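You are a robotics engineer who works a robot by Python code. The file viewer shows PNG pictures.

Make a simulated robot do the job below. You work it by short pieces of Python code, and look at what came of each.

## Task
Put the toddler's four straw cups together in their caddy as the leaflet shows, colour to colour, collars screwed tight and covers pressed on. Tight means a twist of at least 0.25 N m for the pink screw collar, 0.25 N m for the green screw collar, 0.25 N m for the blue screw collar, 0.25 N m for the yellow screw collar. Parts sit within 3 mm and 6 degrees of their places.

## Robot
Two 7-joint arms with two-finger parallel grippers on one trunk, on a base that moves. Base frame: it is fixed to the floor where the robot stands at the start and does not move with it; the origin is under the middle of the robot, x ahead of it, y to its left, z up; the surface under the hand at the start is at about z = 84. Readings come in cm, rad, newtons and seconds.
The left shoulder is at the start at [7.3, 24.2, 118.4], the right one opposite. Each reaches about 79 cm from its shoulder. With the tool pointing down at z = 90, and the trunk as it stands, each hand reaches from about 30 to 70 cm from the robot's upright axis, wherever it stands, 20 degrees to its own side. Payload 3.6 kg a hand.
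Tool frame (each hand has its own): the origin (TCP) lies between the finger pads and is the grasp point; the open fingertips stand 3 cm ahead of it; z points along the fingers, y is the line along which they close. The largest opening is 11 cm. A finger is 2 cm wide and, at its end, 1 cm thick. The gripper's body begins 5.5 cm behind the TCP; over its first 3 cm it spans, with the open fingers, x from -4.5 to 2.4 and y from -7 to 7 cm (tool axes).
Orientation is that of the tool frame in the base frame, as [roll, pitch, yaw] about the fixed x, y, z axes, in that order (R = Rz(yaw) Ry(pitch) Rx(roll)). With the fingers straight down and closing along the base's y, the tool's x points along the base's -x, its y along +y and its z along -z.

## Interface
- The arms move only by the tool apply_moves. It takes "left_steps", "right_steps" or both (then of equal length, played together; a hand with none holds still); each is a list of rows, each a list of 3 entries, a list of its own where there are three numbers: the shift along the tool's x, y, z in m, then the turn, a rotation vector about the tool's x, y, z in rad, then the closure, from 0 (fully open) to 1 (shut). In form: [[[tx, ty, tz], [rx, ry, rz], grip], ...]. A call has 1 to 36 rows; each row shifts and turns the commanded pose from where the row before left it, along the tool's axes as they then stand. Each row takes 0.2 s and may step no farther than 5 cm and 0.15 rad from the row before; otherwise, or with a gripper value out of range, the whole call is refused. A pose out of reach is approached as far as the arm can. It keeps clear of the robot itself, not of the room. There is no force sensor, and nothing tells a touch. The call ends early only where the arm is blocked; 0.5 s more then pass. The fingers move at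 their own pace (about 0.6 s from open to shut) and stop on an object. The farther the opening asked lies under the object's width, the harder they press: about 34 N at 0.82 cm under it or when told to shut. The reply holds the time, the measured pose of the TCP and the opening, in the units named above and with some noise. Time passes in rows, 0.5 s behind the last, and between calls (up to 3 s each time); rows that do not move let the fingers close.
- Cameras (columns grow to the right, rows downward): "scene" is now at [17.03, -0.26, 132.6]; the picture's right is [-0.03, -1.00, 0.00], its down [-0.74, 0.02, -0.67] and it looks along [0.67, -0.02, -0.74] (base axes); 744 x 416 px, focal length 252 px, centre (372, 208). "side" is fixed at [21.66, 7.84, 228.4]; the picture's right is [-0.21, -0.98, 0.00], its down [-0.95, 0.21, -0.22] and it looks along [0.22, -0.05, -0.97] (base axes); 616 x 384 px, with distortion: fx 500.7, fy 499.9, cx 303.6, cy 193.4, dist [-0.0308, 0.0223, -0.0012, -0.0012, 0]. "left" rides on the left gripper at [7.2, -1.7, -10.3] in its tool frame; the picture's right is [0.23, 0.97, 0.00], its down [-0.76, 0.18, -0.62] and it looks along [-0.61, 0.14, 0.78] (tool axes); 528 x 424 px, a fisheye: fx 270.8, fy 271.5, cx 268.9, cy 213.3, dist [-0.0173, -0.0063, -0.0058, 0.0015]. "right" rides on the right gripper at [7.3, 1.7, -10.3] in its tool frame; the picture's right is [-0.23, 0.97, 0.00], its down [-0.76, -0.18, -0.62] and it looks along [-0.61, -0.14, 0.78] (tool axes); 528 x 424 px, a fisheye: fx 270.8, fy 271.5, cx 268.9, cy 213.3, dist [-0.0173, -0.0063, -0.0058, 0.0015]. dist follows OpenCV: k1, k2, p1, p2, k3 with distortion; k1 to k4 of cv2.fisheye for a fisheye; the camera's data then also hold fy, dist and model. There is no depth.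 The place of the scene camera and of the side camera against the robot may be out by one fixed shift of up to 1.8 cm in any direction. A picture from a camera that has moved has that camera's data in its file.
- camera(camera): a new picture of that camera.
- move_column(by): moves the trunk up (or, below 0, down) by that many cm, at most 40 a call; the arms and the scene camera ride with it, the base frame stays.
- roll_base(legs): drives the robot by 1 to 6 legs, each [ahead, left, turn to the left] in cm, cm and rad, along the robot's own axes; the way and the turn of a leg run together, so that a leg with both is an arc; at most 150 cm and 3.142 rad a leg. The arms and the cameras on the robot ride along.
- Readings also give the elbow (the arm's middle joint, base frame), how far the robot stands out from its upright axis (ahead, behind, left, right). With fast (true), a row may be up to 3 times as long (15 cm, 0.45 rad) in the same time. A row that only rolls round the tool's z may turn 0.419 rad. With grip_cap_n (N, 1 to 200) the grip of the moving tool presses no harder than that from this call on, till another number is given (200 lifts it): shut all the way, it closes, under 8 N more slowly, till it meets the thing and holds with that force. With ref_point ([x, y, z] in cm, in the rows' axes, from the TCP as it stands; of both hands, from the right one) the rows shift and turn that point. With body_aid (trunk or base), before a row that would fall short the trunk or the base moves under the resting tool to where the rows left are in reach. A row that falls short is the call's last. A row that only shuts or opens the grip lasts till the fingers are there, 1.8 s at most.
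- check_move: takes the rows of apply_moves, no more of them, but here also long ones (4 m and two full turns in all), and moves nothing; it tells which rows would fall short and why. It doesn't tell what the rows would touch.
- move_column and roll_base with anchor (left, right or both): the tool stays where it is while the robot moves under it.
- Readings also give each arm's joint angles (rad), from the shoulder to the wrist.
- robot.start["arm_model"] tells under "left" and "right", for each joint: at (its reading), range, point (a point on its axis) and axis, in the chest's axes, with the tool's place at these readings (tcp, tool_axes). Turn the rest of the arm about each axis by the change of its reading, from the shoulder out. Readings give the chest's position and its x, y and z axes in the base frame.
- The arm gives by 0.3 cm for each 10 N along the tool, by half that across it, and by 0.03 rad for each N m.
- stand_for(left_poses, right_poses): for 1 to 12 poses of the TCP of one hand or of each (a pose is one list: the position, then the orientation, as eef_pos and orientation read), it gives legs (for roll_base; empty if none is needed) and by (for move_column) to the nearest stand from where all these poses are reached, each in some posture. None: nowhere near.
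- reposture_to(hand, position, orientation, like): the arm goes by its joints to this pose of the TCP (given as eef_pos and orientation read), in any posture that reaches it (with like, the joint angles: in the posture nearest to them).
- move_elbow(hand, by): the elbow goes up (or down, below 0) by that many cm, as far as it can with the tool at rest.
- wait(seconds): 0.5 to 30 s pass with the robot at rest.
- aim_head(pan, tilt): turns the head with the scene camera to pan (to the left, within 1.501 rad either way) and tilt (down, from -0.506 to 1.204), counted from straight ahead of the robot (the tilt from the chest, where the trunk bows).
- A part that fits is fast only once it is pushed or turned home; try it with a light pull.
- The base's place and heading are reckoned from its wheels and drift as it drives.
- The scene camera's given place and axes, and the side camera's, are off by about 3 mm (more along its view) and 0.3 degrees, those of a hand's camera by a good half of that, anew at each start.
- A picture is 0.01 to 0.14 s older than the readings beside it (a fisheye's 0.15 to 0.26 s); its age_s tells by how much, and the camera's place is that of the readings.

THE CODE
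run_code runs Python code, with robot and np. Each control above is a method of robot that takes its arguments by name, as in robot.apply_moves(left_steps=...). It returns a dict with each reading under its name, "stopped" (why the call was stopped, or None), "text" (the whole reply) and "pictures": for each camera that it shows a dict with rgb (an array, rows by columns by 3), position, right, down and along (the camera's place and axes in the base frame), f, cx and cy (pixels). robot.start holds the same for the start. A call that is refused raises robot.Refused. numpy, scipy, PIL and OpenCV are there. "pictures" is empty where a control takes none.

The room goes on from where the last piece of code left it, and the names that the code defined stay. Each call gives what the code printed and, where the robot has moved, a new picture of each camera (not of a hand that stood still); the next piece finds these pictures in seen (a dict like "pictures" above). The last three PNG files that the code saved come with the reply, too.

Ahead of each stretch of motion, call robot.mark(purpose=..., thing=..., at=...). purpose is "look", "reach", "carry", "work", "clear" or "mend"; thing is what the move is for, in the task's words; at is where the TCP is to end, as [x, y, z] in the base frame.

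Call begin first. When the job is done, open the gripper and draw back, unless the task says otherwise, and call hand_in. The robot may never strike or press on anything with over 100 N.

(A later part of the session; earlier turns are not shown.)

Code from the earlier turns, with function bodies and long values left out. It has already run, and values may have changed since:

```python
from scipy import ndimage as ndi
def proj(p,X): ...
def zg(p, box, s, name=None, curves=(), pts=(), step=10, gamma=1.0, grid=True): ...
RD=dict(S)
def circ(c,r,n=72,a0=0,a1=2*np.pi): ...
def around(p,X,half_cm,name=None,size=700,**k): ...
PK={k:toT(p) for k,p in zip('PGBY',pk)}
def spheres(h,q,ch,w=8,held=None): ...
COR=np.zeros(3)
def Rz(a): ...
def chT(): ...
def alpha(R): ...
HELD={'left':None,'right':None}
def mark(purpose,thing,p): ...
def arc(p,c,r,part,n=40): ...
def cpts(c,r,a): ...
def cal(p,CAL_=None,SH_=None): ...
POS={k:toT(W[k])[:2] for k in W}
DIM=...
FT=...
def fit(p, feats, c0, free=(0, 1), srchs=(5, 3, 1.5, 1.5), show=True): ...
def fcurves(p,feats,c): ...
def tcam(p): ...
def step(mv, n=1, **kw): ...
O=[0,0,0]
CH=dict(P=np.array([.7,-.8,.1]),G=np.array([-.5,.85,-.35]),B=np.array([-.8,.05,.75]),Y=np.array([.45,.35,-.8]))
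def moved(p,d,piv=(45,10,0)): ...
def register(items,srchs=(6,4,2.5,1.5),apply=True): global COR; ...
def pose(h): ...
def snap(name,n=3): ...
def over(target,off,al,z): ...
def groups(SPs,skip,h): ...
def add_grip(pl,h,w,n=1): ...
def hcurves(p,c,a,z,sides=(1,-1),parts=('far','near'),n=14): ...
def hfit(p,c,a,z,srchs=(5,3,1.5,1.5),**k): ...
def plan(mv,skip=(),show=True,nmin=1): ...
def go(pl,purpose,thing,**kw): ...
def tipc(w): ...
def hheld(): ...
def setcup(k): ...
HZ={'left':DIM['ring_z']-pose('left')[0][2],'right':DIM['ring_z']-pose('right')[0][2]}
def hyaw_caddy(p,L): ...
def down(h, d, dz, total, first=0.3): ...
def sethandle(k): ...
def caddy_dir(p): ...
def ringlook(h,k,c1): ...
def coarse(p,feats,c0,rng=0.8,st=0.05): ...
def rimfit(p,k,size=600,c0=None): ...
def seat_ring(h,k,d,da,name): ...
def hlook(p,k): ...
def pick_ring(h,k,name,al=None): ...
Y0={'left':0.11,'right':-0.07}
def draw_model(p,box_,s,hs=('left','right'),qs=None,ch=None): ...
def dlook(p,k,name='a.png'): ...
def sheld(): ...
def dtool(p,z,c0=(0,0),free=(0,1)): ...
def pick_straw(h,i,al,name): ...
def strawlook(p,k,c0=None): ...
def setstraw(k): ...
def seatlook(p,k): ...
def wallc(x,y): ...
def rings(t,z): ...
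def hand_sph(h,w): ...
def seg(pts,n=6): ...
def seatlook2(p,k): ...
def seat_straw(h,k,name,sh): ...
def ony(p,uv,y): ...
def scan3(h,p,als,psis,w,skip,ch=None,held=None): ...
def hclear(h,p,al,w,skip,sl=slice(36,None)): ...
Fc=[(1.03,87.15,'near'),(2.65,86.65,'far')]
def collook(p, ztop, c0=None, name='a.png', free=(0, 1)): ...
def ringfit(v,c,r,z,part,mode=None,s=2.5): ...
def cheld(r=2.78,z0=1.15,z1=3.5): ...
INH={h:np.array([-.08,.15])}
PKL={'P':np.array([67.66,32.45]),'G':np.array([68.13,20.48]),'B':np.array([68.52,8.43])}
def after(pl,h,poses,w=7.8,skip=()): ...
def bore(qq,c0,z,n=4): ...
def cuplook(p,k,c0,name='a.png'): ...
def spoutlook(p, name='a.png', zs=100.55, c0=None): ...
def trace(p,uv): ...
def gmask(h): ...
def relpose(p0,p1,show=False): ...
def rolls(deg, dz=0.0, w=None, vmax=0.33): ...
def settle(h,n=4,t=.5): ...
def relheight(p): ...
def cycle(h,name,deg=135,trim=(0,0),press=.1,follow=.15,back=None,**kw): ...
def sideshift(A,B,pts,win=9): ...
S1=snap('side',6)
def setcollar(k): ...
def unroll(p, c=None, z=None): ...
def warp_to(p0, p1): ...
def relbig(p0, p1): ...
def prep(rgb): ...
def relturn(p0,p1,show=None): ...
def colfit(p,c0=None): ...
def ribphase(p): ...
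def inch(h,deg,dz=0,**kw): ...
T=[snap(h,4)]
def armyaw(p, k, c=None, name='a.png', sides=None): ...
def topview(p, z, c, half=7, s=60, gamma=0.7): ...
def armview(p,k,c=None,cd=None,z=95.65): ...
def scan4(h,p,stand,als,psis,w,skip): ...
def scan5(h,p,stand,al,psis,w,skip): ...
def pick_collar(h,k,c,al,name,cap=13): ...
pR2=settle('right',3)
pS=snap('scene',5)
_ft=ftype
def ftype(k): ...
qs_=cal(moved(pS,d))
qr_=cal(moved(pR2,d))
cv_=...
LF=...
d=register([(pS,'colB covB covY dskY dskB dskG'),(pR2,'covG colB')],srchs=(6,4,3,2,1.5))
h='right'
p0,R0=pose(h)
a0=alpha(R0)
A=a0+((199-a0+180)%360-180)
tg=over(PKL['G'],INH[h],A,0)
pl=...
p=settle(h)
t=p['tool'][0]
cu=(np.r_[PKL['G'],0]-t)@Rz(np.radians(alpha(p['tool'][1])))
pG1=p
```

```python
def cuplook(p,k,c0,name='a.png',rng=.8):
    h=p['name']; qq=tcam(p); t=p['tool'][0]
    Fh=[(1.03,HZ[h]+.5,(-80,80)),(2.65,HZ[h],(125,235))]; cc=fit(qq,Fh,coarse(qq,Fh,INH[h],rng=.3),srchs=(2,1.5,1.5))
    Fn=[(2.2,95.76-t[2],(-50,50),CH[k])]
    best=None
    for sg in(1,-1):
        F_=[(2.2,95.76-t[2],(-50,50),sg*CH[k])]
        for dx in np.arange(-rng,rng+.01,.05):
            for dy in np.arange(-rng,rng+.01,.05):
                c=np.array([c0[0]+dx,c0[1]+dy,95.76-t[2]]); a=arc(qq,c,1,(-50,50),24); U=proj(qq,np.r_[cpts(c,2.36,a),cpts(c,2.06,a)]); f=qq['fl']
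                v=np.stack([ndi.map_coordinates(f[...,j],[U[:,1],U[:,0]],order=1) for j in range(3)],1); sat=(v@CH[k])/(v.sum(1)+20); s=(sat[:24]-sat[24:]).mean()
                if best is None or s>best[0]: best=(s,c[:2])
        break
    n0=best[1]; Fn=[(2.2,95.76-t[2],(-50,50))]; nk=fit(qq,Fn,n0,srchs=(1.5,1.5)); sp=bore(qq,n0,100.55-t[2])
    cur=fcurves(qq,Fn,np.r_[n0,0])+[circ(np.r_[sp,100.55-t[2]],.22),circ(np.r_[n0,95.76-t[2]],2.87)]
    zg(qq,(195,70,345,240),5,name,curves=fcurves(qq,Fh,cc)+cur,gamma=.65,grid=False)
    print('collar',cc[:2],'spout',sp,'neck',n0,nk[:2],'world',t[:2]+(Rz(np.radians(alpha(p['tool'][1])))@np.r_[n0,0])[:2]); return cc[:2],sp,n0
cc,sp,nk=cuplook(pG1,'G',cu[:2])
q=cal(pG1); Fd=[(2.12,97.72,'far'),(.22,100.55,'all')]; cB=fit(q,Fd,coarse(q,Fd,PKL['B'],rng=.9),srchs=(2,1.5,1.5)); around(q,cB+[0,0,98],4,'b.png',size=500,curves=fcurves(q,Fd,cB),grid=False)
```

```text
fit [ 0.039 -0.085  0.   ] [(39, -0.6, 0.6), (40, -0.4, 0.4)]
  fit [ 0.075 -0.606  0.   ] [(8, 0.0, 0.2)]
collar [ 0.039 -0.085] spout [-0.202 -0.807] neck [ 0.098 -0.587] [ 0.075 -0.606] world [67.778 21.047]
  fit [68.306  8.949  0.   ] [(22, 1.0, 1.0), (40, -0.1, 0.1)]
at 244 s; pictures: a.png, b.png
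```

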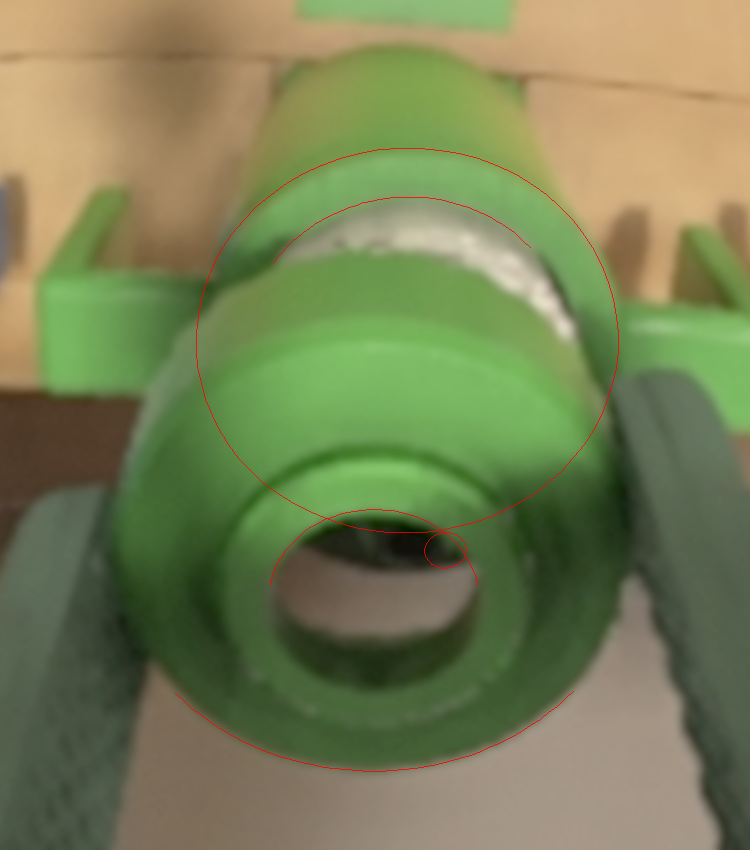

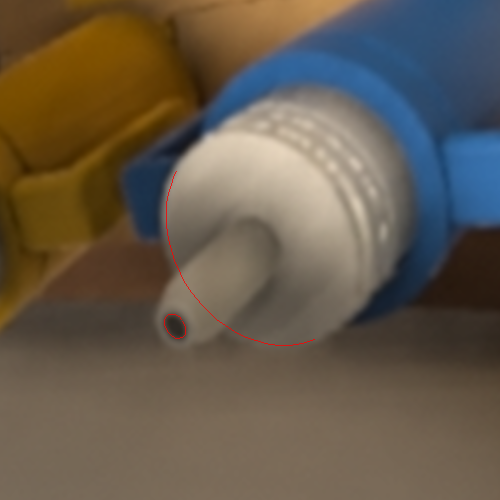

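```python
mark('carry','green screw collar',[67.85,21,101.6])
r=step({h:[([.02,.47,.2],O,None),([0,0,.35],O,None),([0,0,.25],O,None)]})
p=settle(h); pG2=p; cc,sp,nk=cuplook(p,'G',INH[h],rng=.4)
```

```text
right at [ 67.931  21.013 101.57 ] al -161.1 moved [-0.13   0.491 -0.857] tilt [-0.04 -0.15] w 5.41 q [1.698, 0.937, -2.026, 1.321, -1.831, 1.412, -2.829]
  fit [ 0.03  -0.081  0.   ] [(40, -0.4, 0.4), (40, -0.5, 0.5)]
  fit [ 0.055 -0.11   0.   ] [(33, 0.0, 0.2)]
collar [ 0.03  -0.081] spout [-0.085  0.053] neck [ 0.075 -0.127] [ 0.055 -0.11 ] world [67.804 21.1  ]
at 246 s; pictures: scene, right, side, a.png
```

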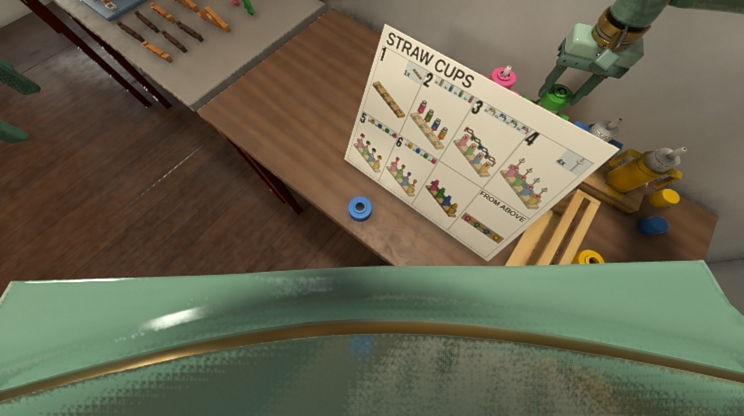

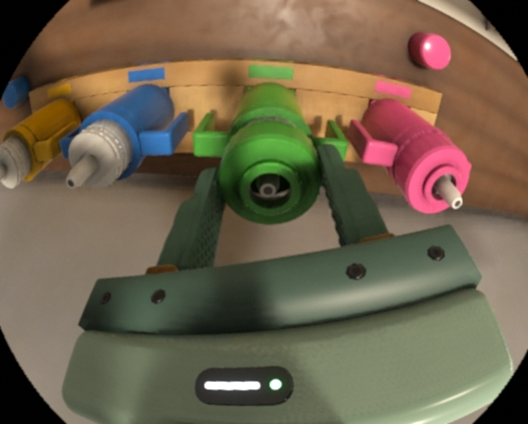

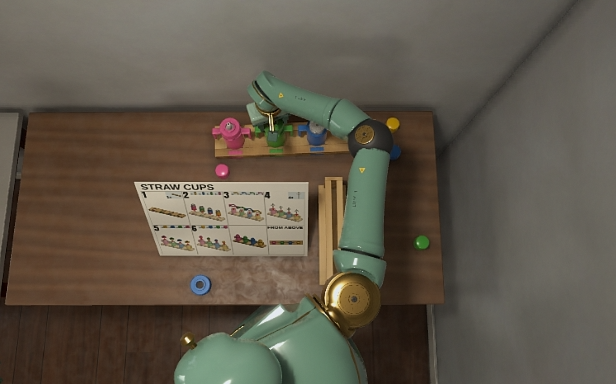

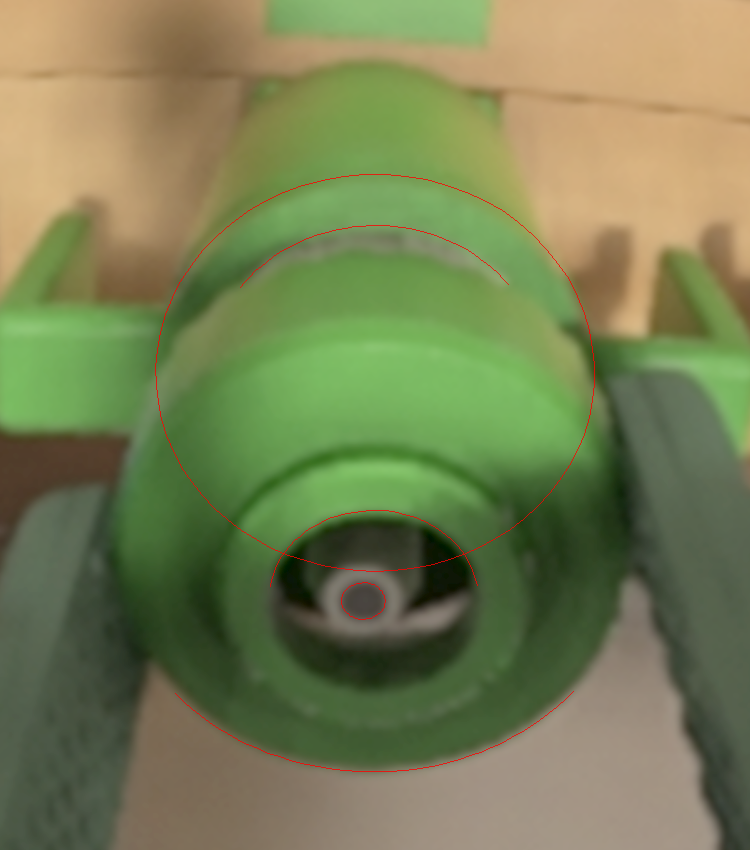

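```python
PKR={'G':np.array([67.85,21.03])}; DR=PKR['G']-PKL['G']
r=down(h,[-.03,.03],.6,1.83); p=settle(h); pG3=p
def relheight(p,name='a.png'):
    h=p['name']; cc=colfit(p); qq=tcam(p); t=p['tool'][0]; sp=bore(qq,cc,100.55-t[2]); u=proj(qq,np.array([np.r_[sp,100.55-t[2]]]))[0]
    zz=np.arange(-1,3,.01); U=proj(qq,np.c_[np.full(len(zz),cc[0]),np.full(len(zz),cc[1]),zz]); hh=zz[np.abs(U[:,1]-u[1]).argmin()]-HZ[h]
    F=[(1.03,HZ[h]+.5,(-60,60)),(2.65,HZ[h],(125,235)),(2.69,HZ[h]-2.25,(-45,45))]
    im=zg(qq,(195,70,345,240),4,name,curves=fcurves(qq,F,np.r_[cc,0])+[circ(np.r_[sp,100.55-t[2]],.22)],gamma=.65,grid=False)
    print('  z %.2f'%t[2],'collar',cc.round(2),'spout',sp.round(2),'spout over the shoulder %.2f'%hh); return hh
relheight(p); relturn(pG2,pG3); S0=snap('side',5)
```

```text
right at [ 67.899  20.951 100.29 ] al -161.2 moved [-0.017 -0.054 -1.286] tilt [-0.05 -0.4 ] w 5.41 q [1.662, 0.927, -2.019, 1.299, -1.827, 1.377, -2.822]
  z 100.29 collar [ 0.04 -0.06] spout [-0.22 -0.08] spout over the shoulder 1.90
  turned -0.06 +-0.01 shift [ 0.01  0.01 -1.34] n 101 res 0.05
at 247 s; pictures: scene, right, side, a.png
```

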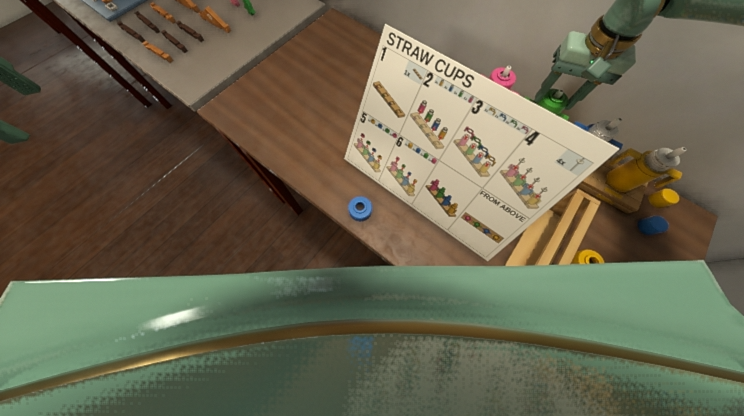

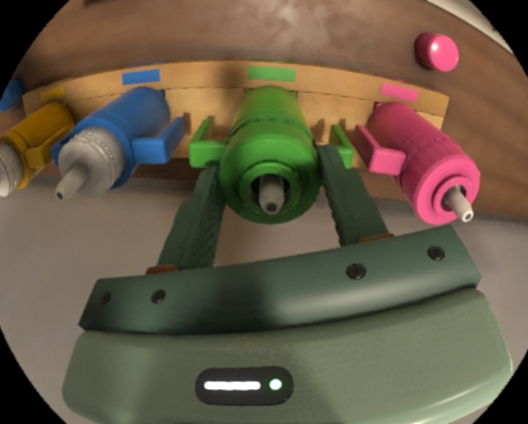

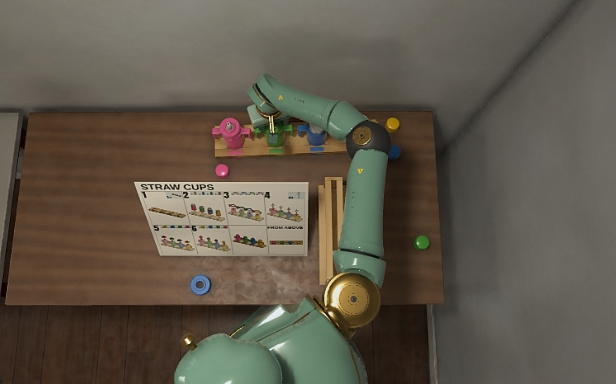

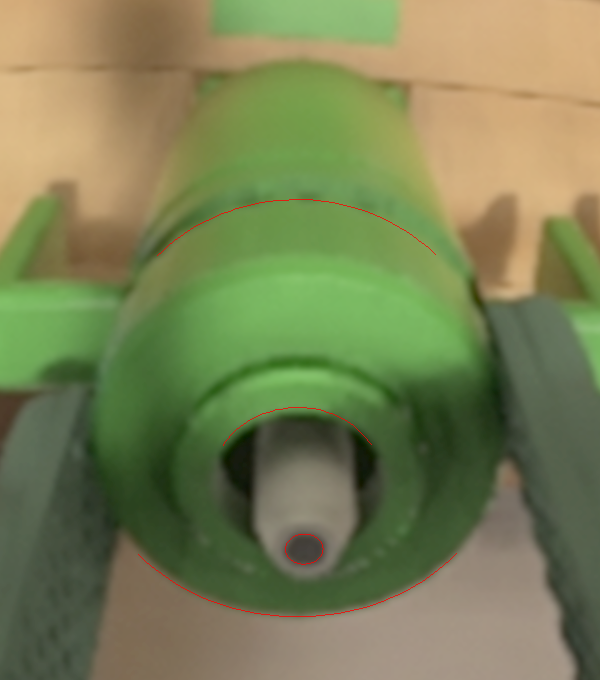

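```python
mark('work','green screw collar',pose(h)[0])
r=step({h:rolls(150,-.06)}); p=settle(h); pG4=p; relheight(p)
CP2=[(378,150),(377,121),(361,122),(231,127),(216,156)]; print(sideshift(S0,snap('side',3),CP2).tolist())
print(groups([spheres(h,RD[h+'_joint angles'],chT(),5.5,HELD[h])],('neckG','spoutG','cupG'),h))
```

```text
right at [ 67.964  21.004 100.147] al 49.3 moved [ 0.057  0.061 -0.14 ] tilt [-0.08 -0.2 ] w 5.41 q [1.56, 0.946, -1.855, 1.292, -1.937, 1.457, -0.241]
  z 100.15 collar [ 0.04 -0.09] spout [-0.16 -0.01] spout over the shoulder 1.99
[[0.4699999988079071, 0.5799999833106995], [0.28999999165534973, 0.6700000166893005], [0.7300000190734863, 0.7599999904632568], [-0.0, -0.009999999776482582], [0.009999999776482582, 0.019999999552965164]]
upper:  | hand: wallB 3.2@1 | finger: hG 1.5@1, hP 3.7@1, hB 4.2@1 | held: hG 0.8@1, hP 3.6@1, hB 4.3@1
at 250 s; pictures: scene, right, side, a.png
```

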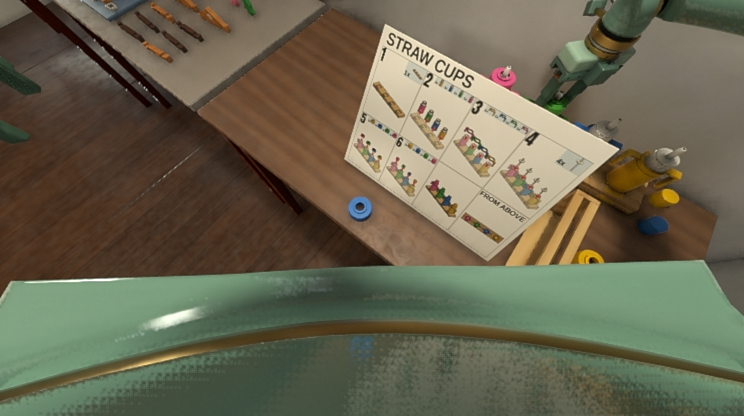

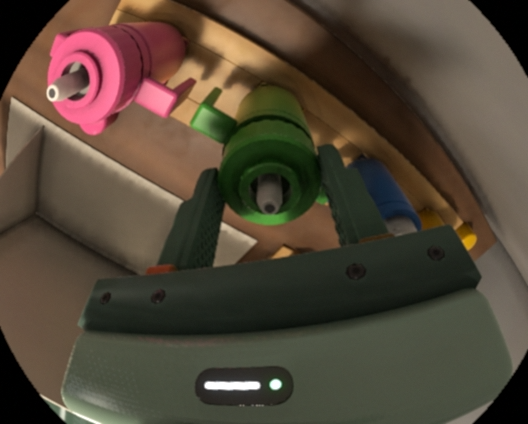

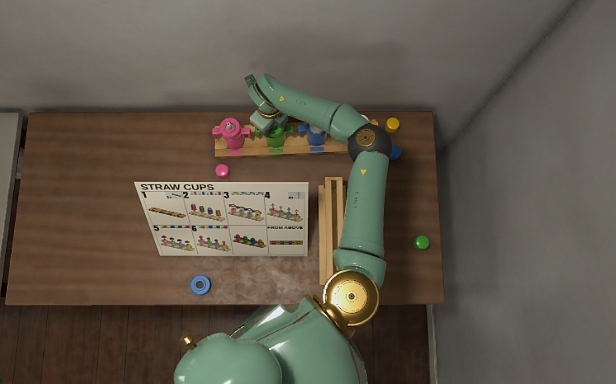

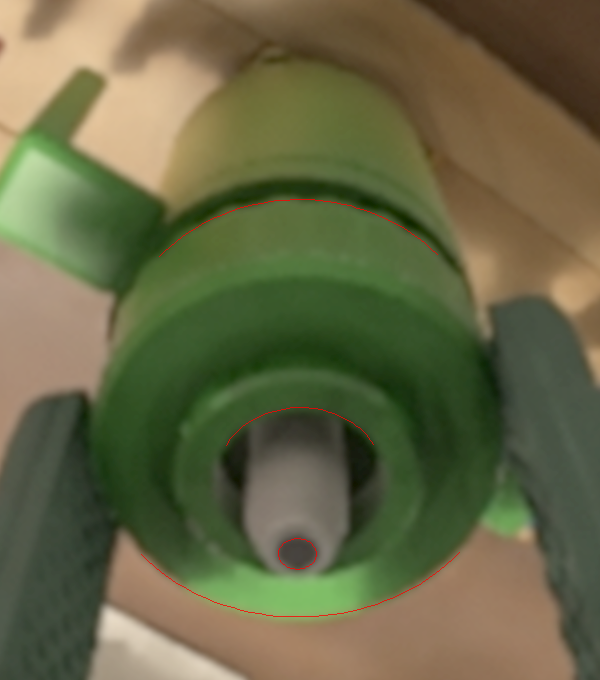

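```python
CP2=[(231,127),(216,156),(233,152),(215,132)]
def stroke(h,name,deg,rise,trim=(0,0),press=.08,back=None,fwd=None,**kw):
    # open, wind back, close, turn clockwise while following the thread
    mark('work',name,pose(h)[0]); b=rolls(-(back or deg)); b[0]=([trim[0],-trim[1],-rise],b[0][1],None); fwd=fwd or deg
    fol=.4*fwd/360; f=rolls(fwd); f[0]=([0,0,press+fol/2],f[0][1],None); f[-1]=([0,0,fol/2],f[-1][1],None)
    step({h:[(O,O,6.7)]+b+[(O,O,0)]+f},**kw); p=settle(h); relheight(p); print('  caddy',np.abs(sideshift(S0,snap('side',3),CP2)).max(1)); return p
pG5=stroke(h,'green screw collar',150,.26); relturn(pG4,pG5)
pG6=stroke(h,'green screw collar',150,.08); relturn(pG5,pG6)
```

```text
right at [67.955 20.957 99.898] al 48.8 moved [-0.01  -0.042 -0.248] tilt [-0.01  0.05] w 5.49 q [1.566, 0.942, -1.873, 1.283, -1.92, 1.447, -0.236]
  z 99.91 collar [ 0.18 -0.09] spout [ 0.06 -0.03] spout over the shoulder 2.13
  caddy [0.   0.01 0.01 0.01]
  turned -0.50 +-0.01 shift [ 0.03 -0.02 -0.16] n 145 res 0.10
right at [68.017 20.967 99.744] al 49.0 moved [ 0.062 -0.005 -0.162] tilt [-0.07  0.04] w 5.4 q [1.538, 0.941, -1.84, 1.278, -1.943, 1.457, -0.243]
  z 99.75 collar [ 0.19 -0.08] spout [ 0.03 -0.02] spout over the shoulder 2.33
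  caddy [0.01 0.   0.01 0.02]
  turned 0.22 +-0.01 shift [-0.01 -0.02 -0.16] n 129 res 0.09
at 264 s; pictures: scene, right, side, a.png
```

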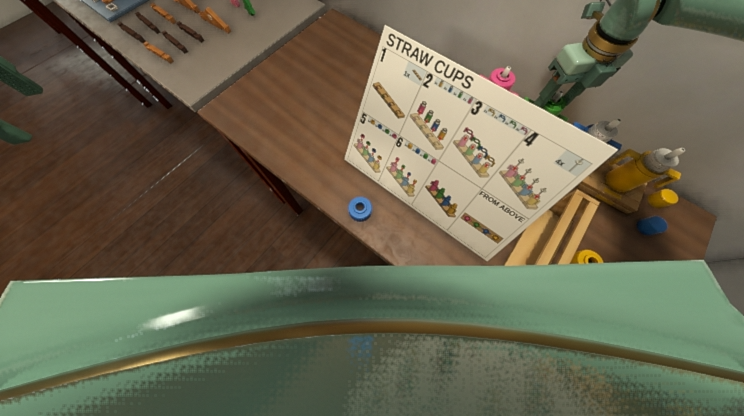

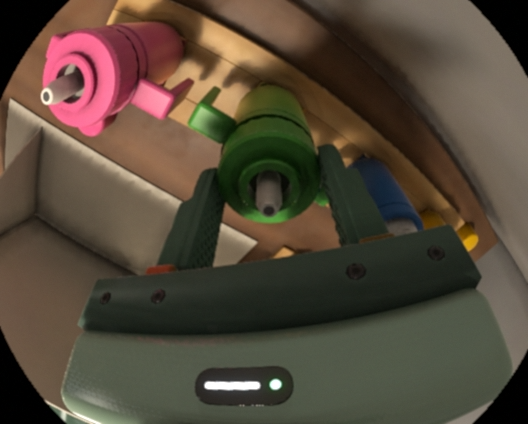

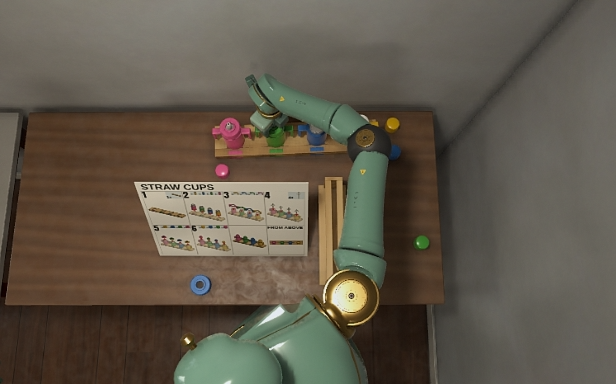

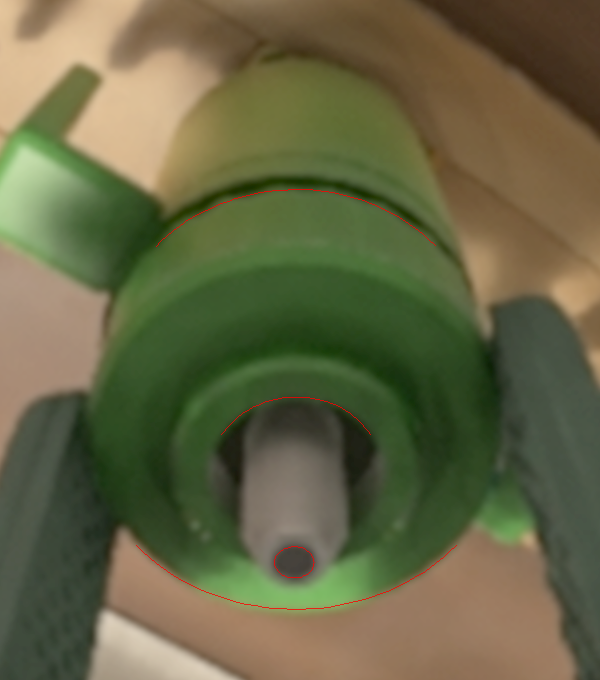

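```python
def inch(h,deg,dz=0,**kw):
    step({h:rolls(deg,dz)},**kw); p=settle(h); da=relturn(T[-1],p); T.append(p); ph=ribphase(p); cm=np.abs(sideshift(S0,snap('side',3),CP2)).max(1); print('  lag %+.2f'%(deg+da),'caddy',cm); return ph,cm.max(),deg+da
pG7=stroke(h,'green screw collar',150,.08,fwd=105); T=[pG7]; ribphase(pG7)
ph,cm,lag=inch(h,20,.03); LG=lag; relheight(T[-1])
```

```text
right at [67.936 20.913 99.73 ] al 95.0 moved [-0.091 -0.05  -0.017] tilt [-0.09 -0.21] w 5.5 q [1.604, 0.937, -1.937, 1.293, -1.883, 1.412, -1.023]
  z 99.74 collar [ 0.24 -0.09] spout [ 0.02 -0.05] spout over the shoulder 2.41
  caddy [0.01 0.01 0.01 0.01]
  collar [ 0.24 -0.09] ribs: wall -1.5 (50) edge 1.3 (147) w 5.46
right at [67.953 20.904 99.602] al 74.6 moved [ 0.016  0.022 -0.133] tilt [-0.15  0.04] w 5.5 q [1.585, 0.941, -1.906, 1.29, -1.901, 1.429, -0.675]
  turned -20.20 +-0.04 shift [ 0.07  0.02 -0.06] n 77 res 0.12
  collar [ 0.18 -0.07] ribs: wall 4.6 (49) edge 6.7 (133) w 5.53
  lag -0.20 caddy [0.02 0.01 0.02 0.03]
  z 99.59 collar [ 0.18 -0.07] spout [ 0.02 -0.03] spout over the shoulder 2.48
at 271 s; pictures: scene, right, side, a.png
```

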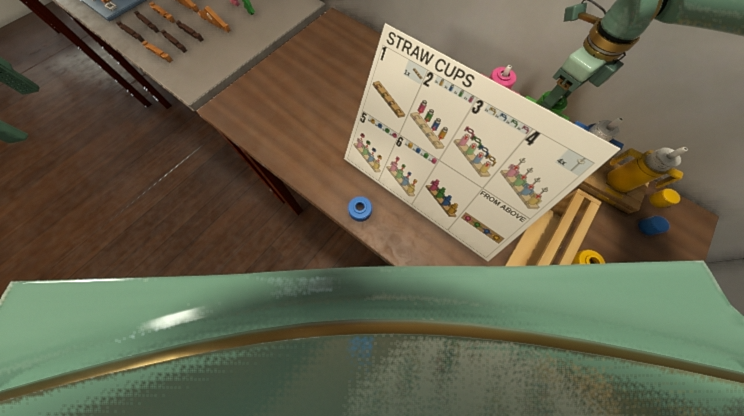

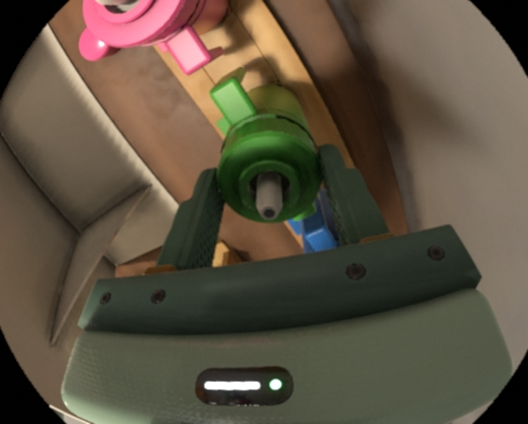

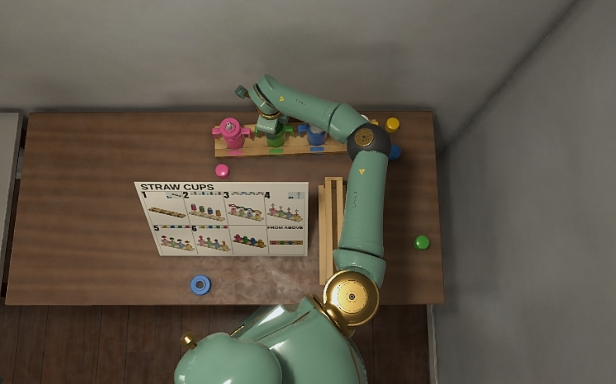

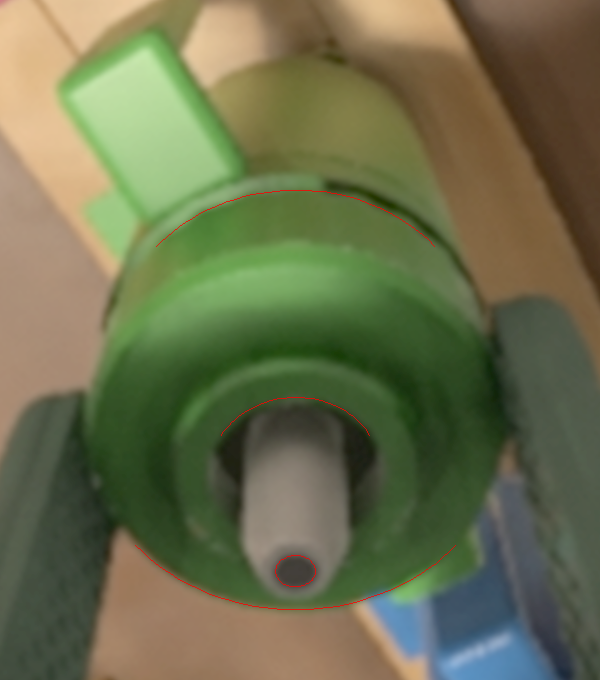

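```python
def finish(h,k,name,deg=8,cap=18):
    mark('work',name,pose(h)[0]); ph,cm,lag=inch(h,deg,.06,grip_cap_n=cap)
    mark('clear',name,pose(h)[0]); step({h:[(O,O,6.9)]}); p=snap(h,4); x=relturn(T[-1],p); print('spring-back Nm %.2f'%(-np.radians(x)/.03)); relheight(p); HELD[h]=None; setcollar(k); return p
pG8=finish(h,'G','green screw collar')
```

```text
right at [67.986 20.956 99.537] al 66.6 moved [ 0.036  0.049 -0.054] tilt [-0.24 -0.13] w 5.48 q [1.578, 0.941, -1.894, 1.29, -1.913, 1.435, -0.536]
  turned -7.99 +-0.05 shift [0.04 0.1  0.08] n 127 res 0.13
  collar [ 0.11 -0.07] ribs: wall -1.3 (10) edge -1.5 (57) w 5.48
  lag +0.01 caddy [0.01 0.03 0.07 0.01]
right at [67.954 20.963 99.508] al 66.1 moved [-0.023  0.004 -0.029] tilt [0.2  0.17] w 6.9 q [1.573, 0.942, -1.89, 1.288, -1.904, 1.431, -0.531]
  turned -0.50 +-0.02 shift [-0.03 -0.08 -0.15] n 136 res 0.08
spring-back Nm 0.29
  z 99.51 collar [ 0.09 -0.05] spout [ 0.01 -0.03] spout over the shoulder 2.45
at 274 s; pictures: scene, right, side, a.png
```

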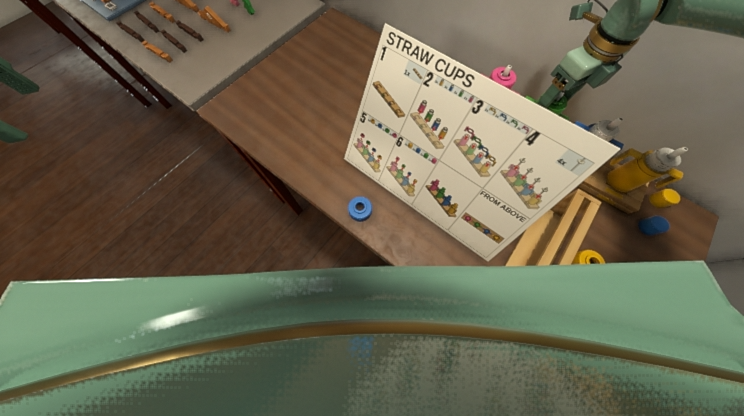

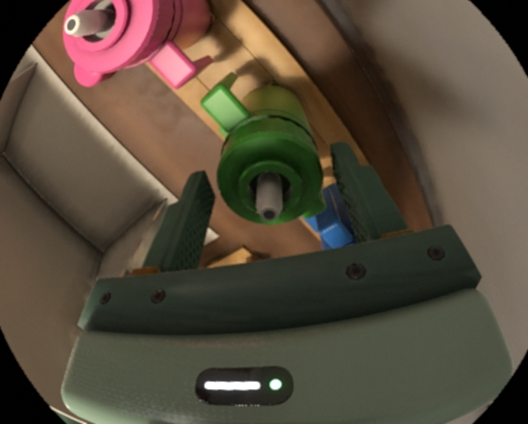

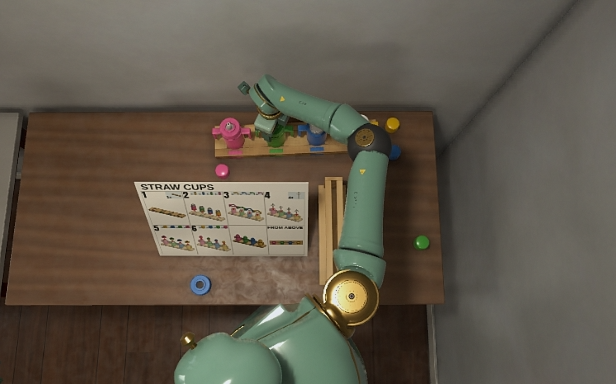

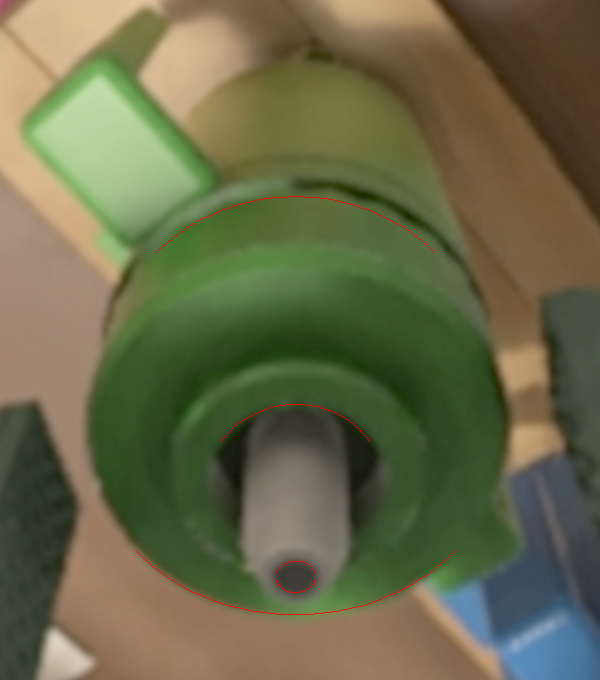

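```python
mark('work','green screw collar',pose(h)[0]); step({h:[(O,O,0)]},grip_cap_n=18); T=[snap(h,4)]; ribphase(T[0]); relturn(pG8,T[0])
ph,cm,lag=inch(h,12,.08)
```

```text
right at [68.01  20.993 99.442] al 66.2 moved [ 0.056  0.03  -0.066] tilt [0.02 0.22] w 5.48 q [1.573, 0.939, -1.89, 1.281, -1.904, 1.433, -0.536]
  collar [-0.02 -0.05] ribs: wall 1.0 (23) edge 0.9 (18) w 5.48
  turned 0.02 +-0.01 shift [0.06 0.03 0.01] n 136 res 0.05
right at [67.98  20.918 99.484] al 54.8 moved [-0.03  -0.075  0.042] tilt [ 0.11 -0.  ] w 5.55 q [1.562, 0.944, -1.873, 1.288, -1.92, 1.436, -0.333]
  turned -11.41 +-0.05 shift [0.03 0.   0.04] n 136 res 0.15
  collar [ 0.04 -0.08] ribs: wall -5.2 (19) edge 5.0 (129) w 5.52
  lag +0.59 caddy [0.   0.01 0.01 0.  ]
at 277 s; pictures: scene, right, side
```

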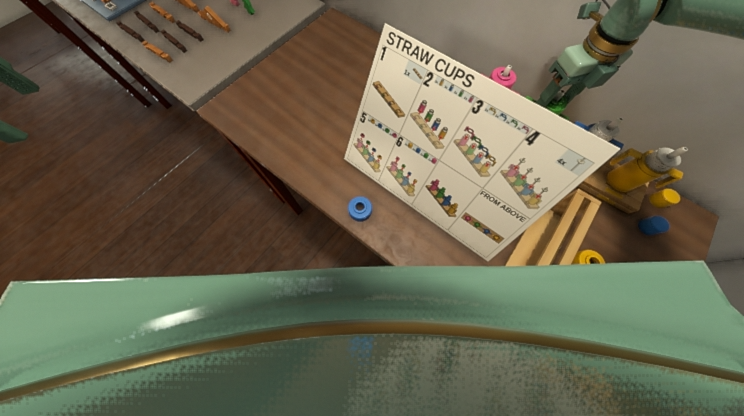

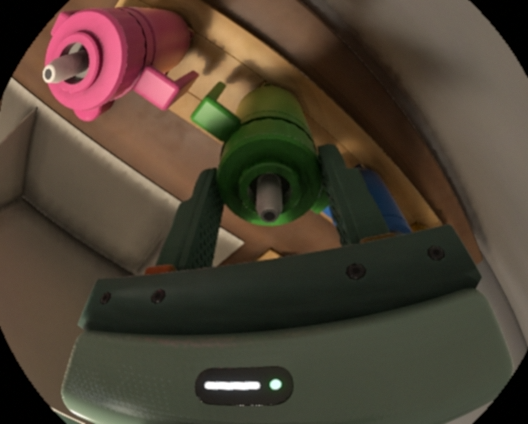

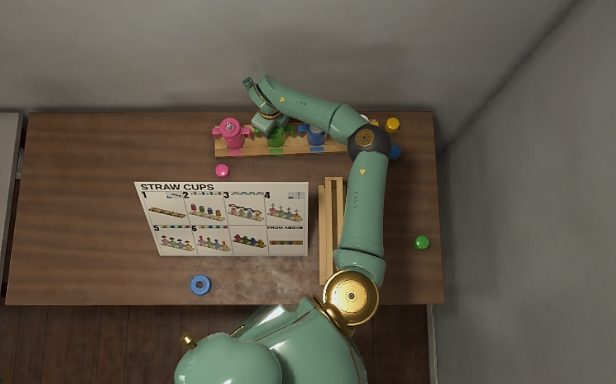

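```python
pG9=finish(h,'G','green screw collar',deg=4,cap=26); relturn(pG8,pG9)
```

```text
right at [67.986 20.971 99.426] al 51.3 moved [ 0.006  0.032 -0.06 ] tilt [-0.07 -0.09] w 5.47 q [1.559, 0.942, -1.869, 1.288, -1.927, 1.442, -0.271]
  turned -3.61 +-0.03 shift [-0.01  0.05  0.02] n 107 res 0.14
  collar [-0.02 -0.1 ] ribs: wall -0.2 (20) edge -5.6 (62) w 5.48
  lag +0.39 caddy [0.   0.02 0.06 0.01]
right at [67.968 20.973 99.403] al 50.2 moved [ 0.006 -0.011 -0.027] tilt [-0.14  0.01] w 6.86 q [1.557, 0.941, -1.868, 1.286, -1.927, 1.442, -0.251]
  turned -0.74 +-0.02 shift [ 0.02  0.01 -0.06] n 118 res 0.12
spring-back Nm 0.43
  z 99.40 collar [-0.04 -0.1 ] spout [-0.04 -0.02] spout over the shoulder 2.48
  turned -15.65 +-0.10 shift [0.07 0.08 0.03] n 115 res 0.17
at 279 s; pictures: scene, right, side, a.png
```

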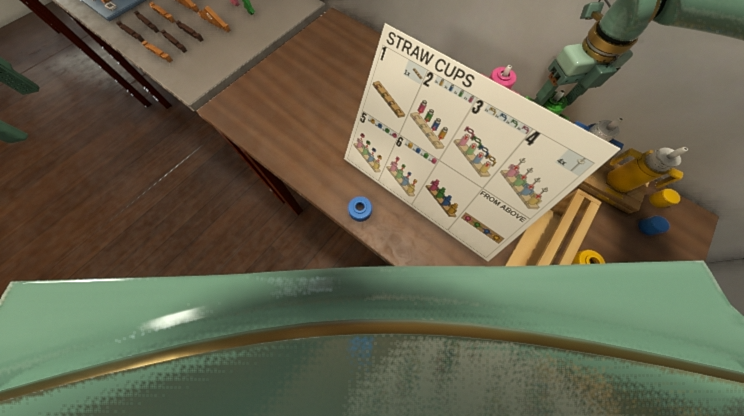

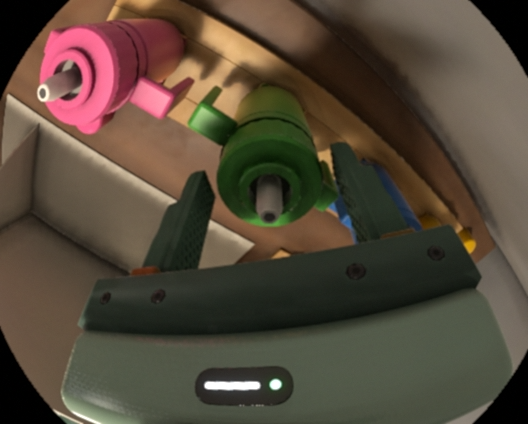

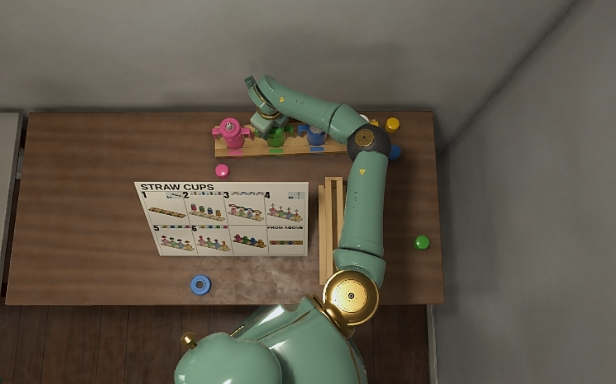

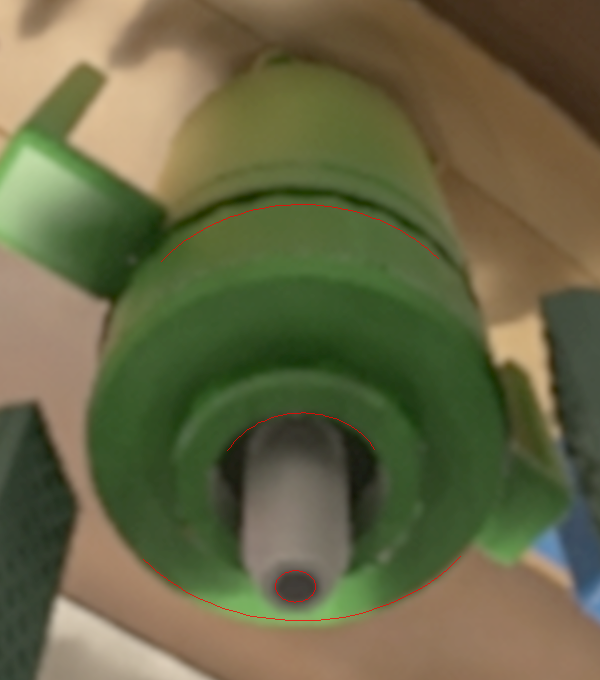

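```python
t,R=pG9['tool']; gw=t[:2]+(Rz(np.radians(alpha(R)))@np.array([-.04,-.1-Y0[h],0]))[:2]; print('green axis',gw)
COR=COR+np.r_[PKL['G']-np.array([67.93,20.97]),0]; print(COR)
PKL['Y']=np.array([68.96,-3.57])
for k in 'PGBY': PK[k][:2]=PKL[k]
p0,R0=pose(h); print(p0); c=POS['colB']; AL=120
pl=plan({h:dict(w=[([p0[0],p0[1],108],52,3,.9),([55,26,117.5],70,7),([38,35.5,117],95,7),([c[0],c[1],104],AL,5),([c[0],c[1],93.5],AL,0,.7)],g=7.3,at=.2)})
after(pl,h,seg([list(c)+[93.5,AL],list(c)+[87.8,AL],list(c)+[104,AL],[40,30,118,150],[56,17,118,175],[68.5,8.4,112,197],[68.5,8.4,100,197]]),7.3,('colB',))
```

```text
green axis [67.966 20.923]
[-0.162 -0.298  0.   ]
[68.168 20.483 99.403]
  right 21 rows (halves): upper:  | hand: wallB 3.0@1, spoutG 4.6@1 | finger: neckG 0.6@1, cupG 1.4@1, hG 1.8@1
   q end [ 1.45  0.11 -1.98  1.8  -2.27  1.42 -0.02] margin j4 0.46 sw [74, 79, 81, 79, 80, 81, 81] miss 0.00
  arm to arm 27.2 | check: every row is in reach
  then [ 2.14  1.   -2.82  1.43 -1.35  1.01 -2.94] margin j3 -0.39 sw 44 upper: wallB 5.9@30 | hand: spoutB 4.7@36, wallB 5.0@30, leaflet 6.0@6 | finger: table 0.6@6, hB 1.3@36, neckB 1.4@36
at 279 s; pictures: scene, side
```

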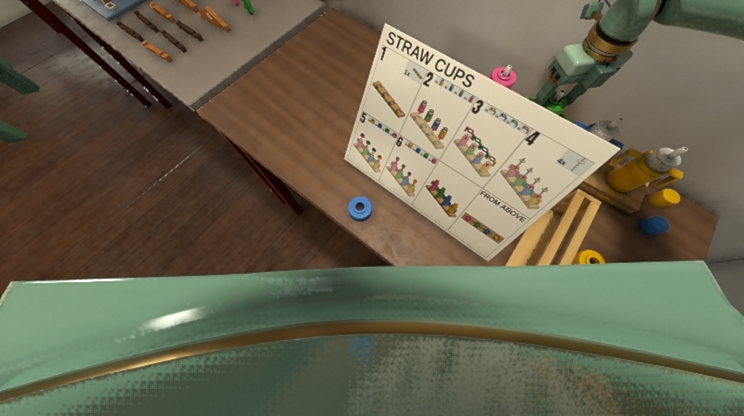

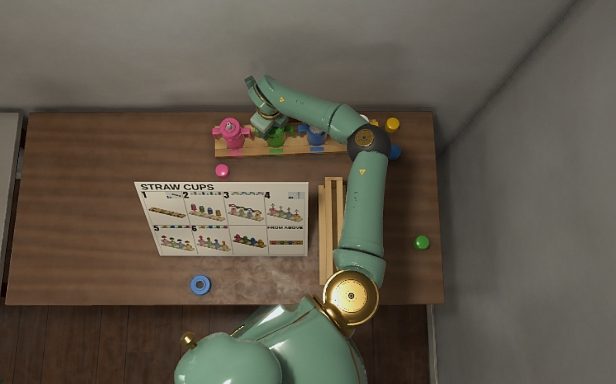

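```python
r=go(pl,'reach','blue screw collar')
p=settle(h,3); q=cal(p); cB=fit(q,Fc,coarse(q,Fc,c,rng=.8),srchs=(2,1.5,1.5))
around(q,cB+[0,0,86],4.5,'a.png',size=600,curves=fcurves(q,Fc,cB),grid=False)
S2=snap('side',5); print('caddy since the start of the collars',sideshift(S1,S2,[(378,150),(377,121),(216,156),(233,152),(361,122),(317,124),(274,153)]).tolist())
```

```text
right at [25.712 41.295 93.468] al 119.7 err [-0.044  0.141 -0.032] [ 0.1  -0.1  -0.26] w 7.28 q [1.456, 0.105, -1.998, 1.792, -2.26, 1.401, -0.009] sw 80
  fit [25.572 41.354  0.   ] [(40, -0.0, 0.1), (40, -0.0, 0.2)]
caddy since the start of the collars [[0.009999999776482582, 0.03999999910593033], [0.009999999776482582, 0.0], [-0.05999999865889549, -0.05000000074505806], [33.43000030517578, -1.5099999904632568], [0.009999999776482582, 0.0], [0.0, -0.0], [27.780000686645508, -1.3899999856948853]]
at 284 s; pictures: scene, right, side, a.png
```

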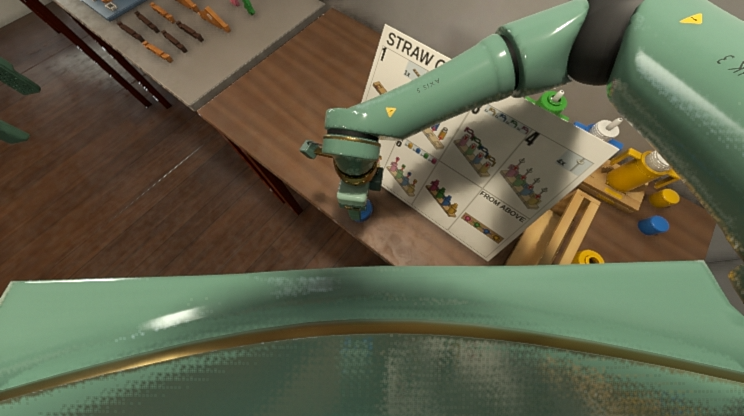

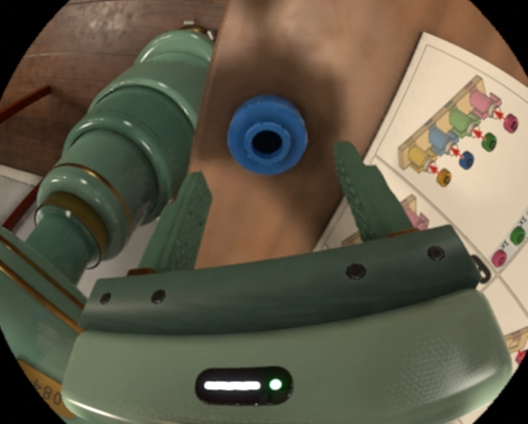

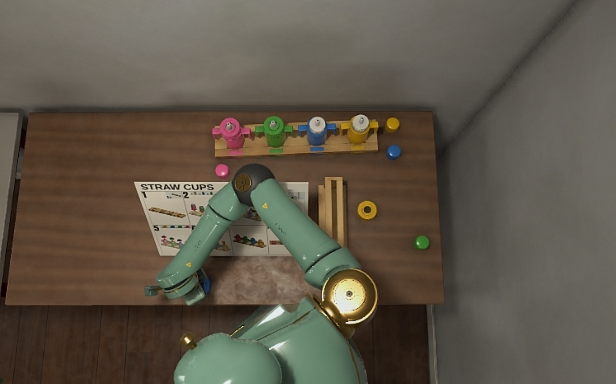

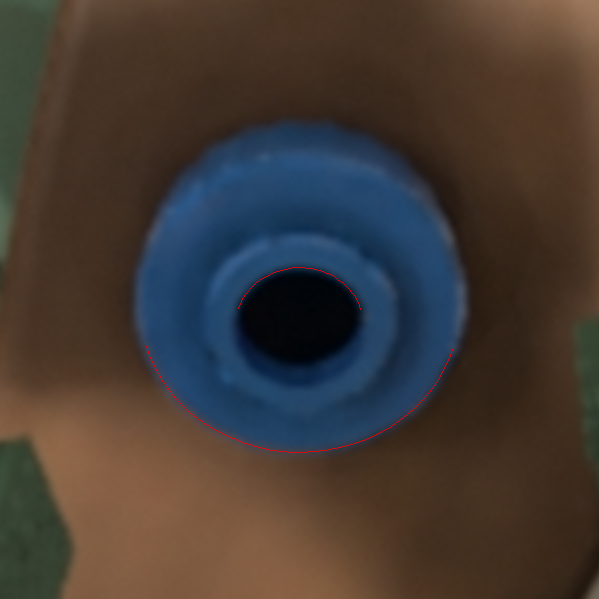

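```python
pB_0=pick_collar(h,'colB',cB,120,'blue screw collar')
p0=pose(h)[0]
for A in(186,190,193):
    tg=over(PKL['B'],INH[h],A,0)
    pl=plan({h:dict(w=[([p0[0],p0[1],101],122,5,.85),([37,31,117.5],140,7),([53,18,118],165,7),([tg[0],tg[1],112],A,5),([tg[0],tg[1],106],A,1,.8),([tg[0],tg[1],102.3],A,0,.45)])},skip=('neckB','spoutB','table'))
```

```text
right 5 rows (halves): upper:  | hand:  | finger: leafbase 3.9@10, leaflet 4.0@10
   q end [ 1.33  0.07 -2.06  1.66 -2.32  1.32 -0.01] margin j2 0.47 sw [80, 80, 81, 81, 81, 81] miss 0.00
  arm to arm 30.8 | check: every row is in reach
right at [25.539 41.27  87.91 ] al 120.3 err [ 0.027 -0.049  0.06 ] [-0.02 -0.04  0.25] w 7.28 q [1.34, 0.068, -2.056, 1.662, -2.314, 1.319, -0.019] sw 82
right at [25.511 41.238 87.898] al 120.3 moved [-0.027 -0.032 -0.012] tilt [-0.14  0.05] w 5.52 q [1.339, 0.068, -2.056, 1.662, -2.311, 1.319, -0.021]
  fit [ 0.052 -0.084  0.   ] [(39, -0.3, 0.3), (40, -0.3, 0.3)]
in hand [ 0.052 -0.084] -1.2238120430339592
  right 23 rows (halves): upper: wallB 6.0@39 | hand:  | finger: hB 3.5@46, cupB 3.6@46, leaflet 4.2@27 | held: cupB 3.0@46, hB 3.0@46, leaflet 3.6@27
   q end [ 1.91  1.22 -2.27  1.45 -1.8   1.36 -2.77] margin j7 0.16 sw [81, 78, 74, 79, 79, 68, 66] miss 0.00
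  arm to arm 28.4 | check: every row is in reach
  right 23 rows (halves): upper: wallB 6.0@39 | hand: wallB 6.0@39 | finger: hB 3.5@46, cupB 3.6@46, leaflet 4.2@27 | held: cupB 3.0@46, hB 3.0@46, leaflet 3.6@27
   q end [ 1.91  1.22 -2.27  1.45 -1.8   1.36 -2.84] margin j7 0.09 sw [81, 78, 74, 79, 79, 68, 66] miss 0.00
  arm to arm 28.4 | check: every row is in reach
  right 23 rows (halves): upper: wallB 6.0@39 | hand: wallB 5.9@39 | finger: hB 3.6@46, cupB 3.6@46, leaflet 4.2@27 | held: cupB 3.1@46, hB 3.1@46, leaflet 3.6@27
   q end [ 1.91  1.22 -2.28  1.45 -1.79  1.36 -2.89] margin j7 0.04 sw [81, 78, 74, 79, 79, 68, 66] miss 0.00
  arm to arm 28.4 | check: every row is in reach
at 287 s; pictures: scene, right, side, a.png
```

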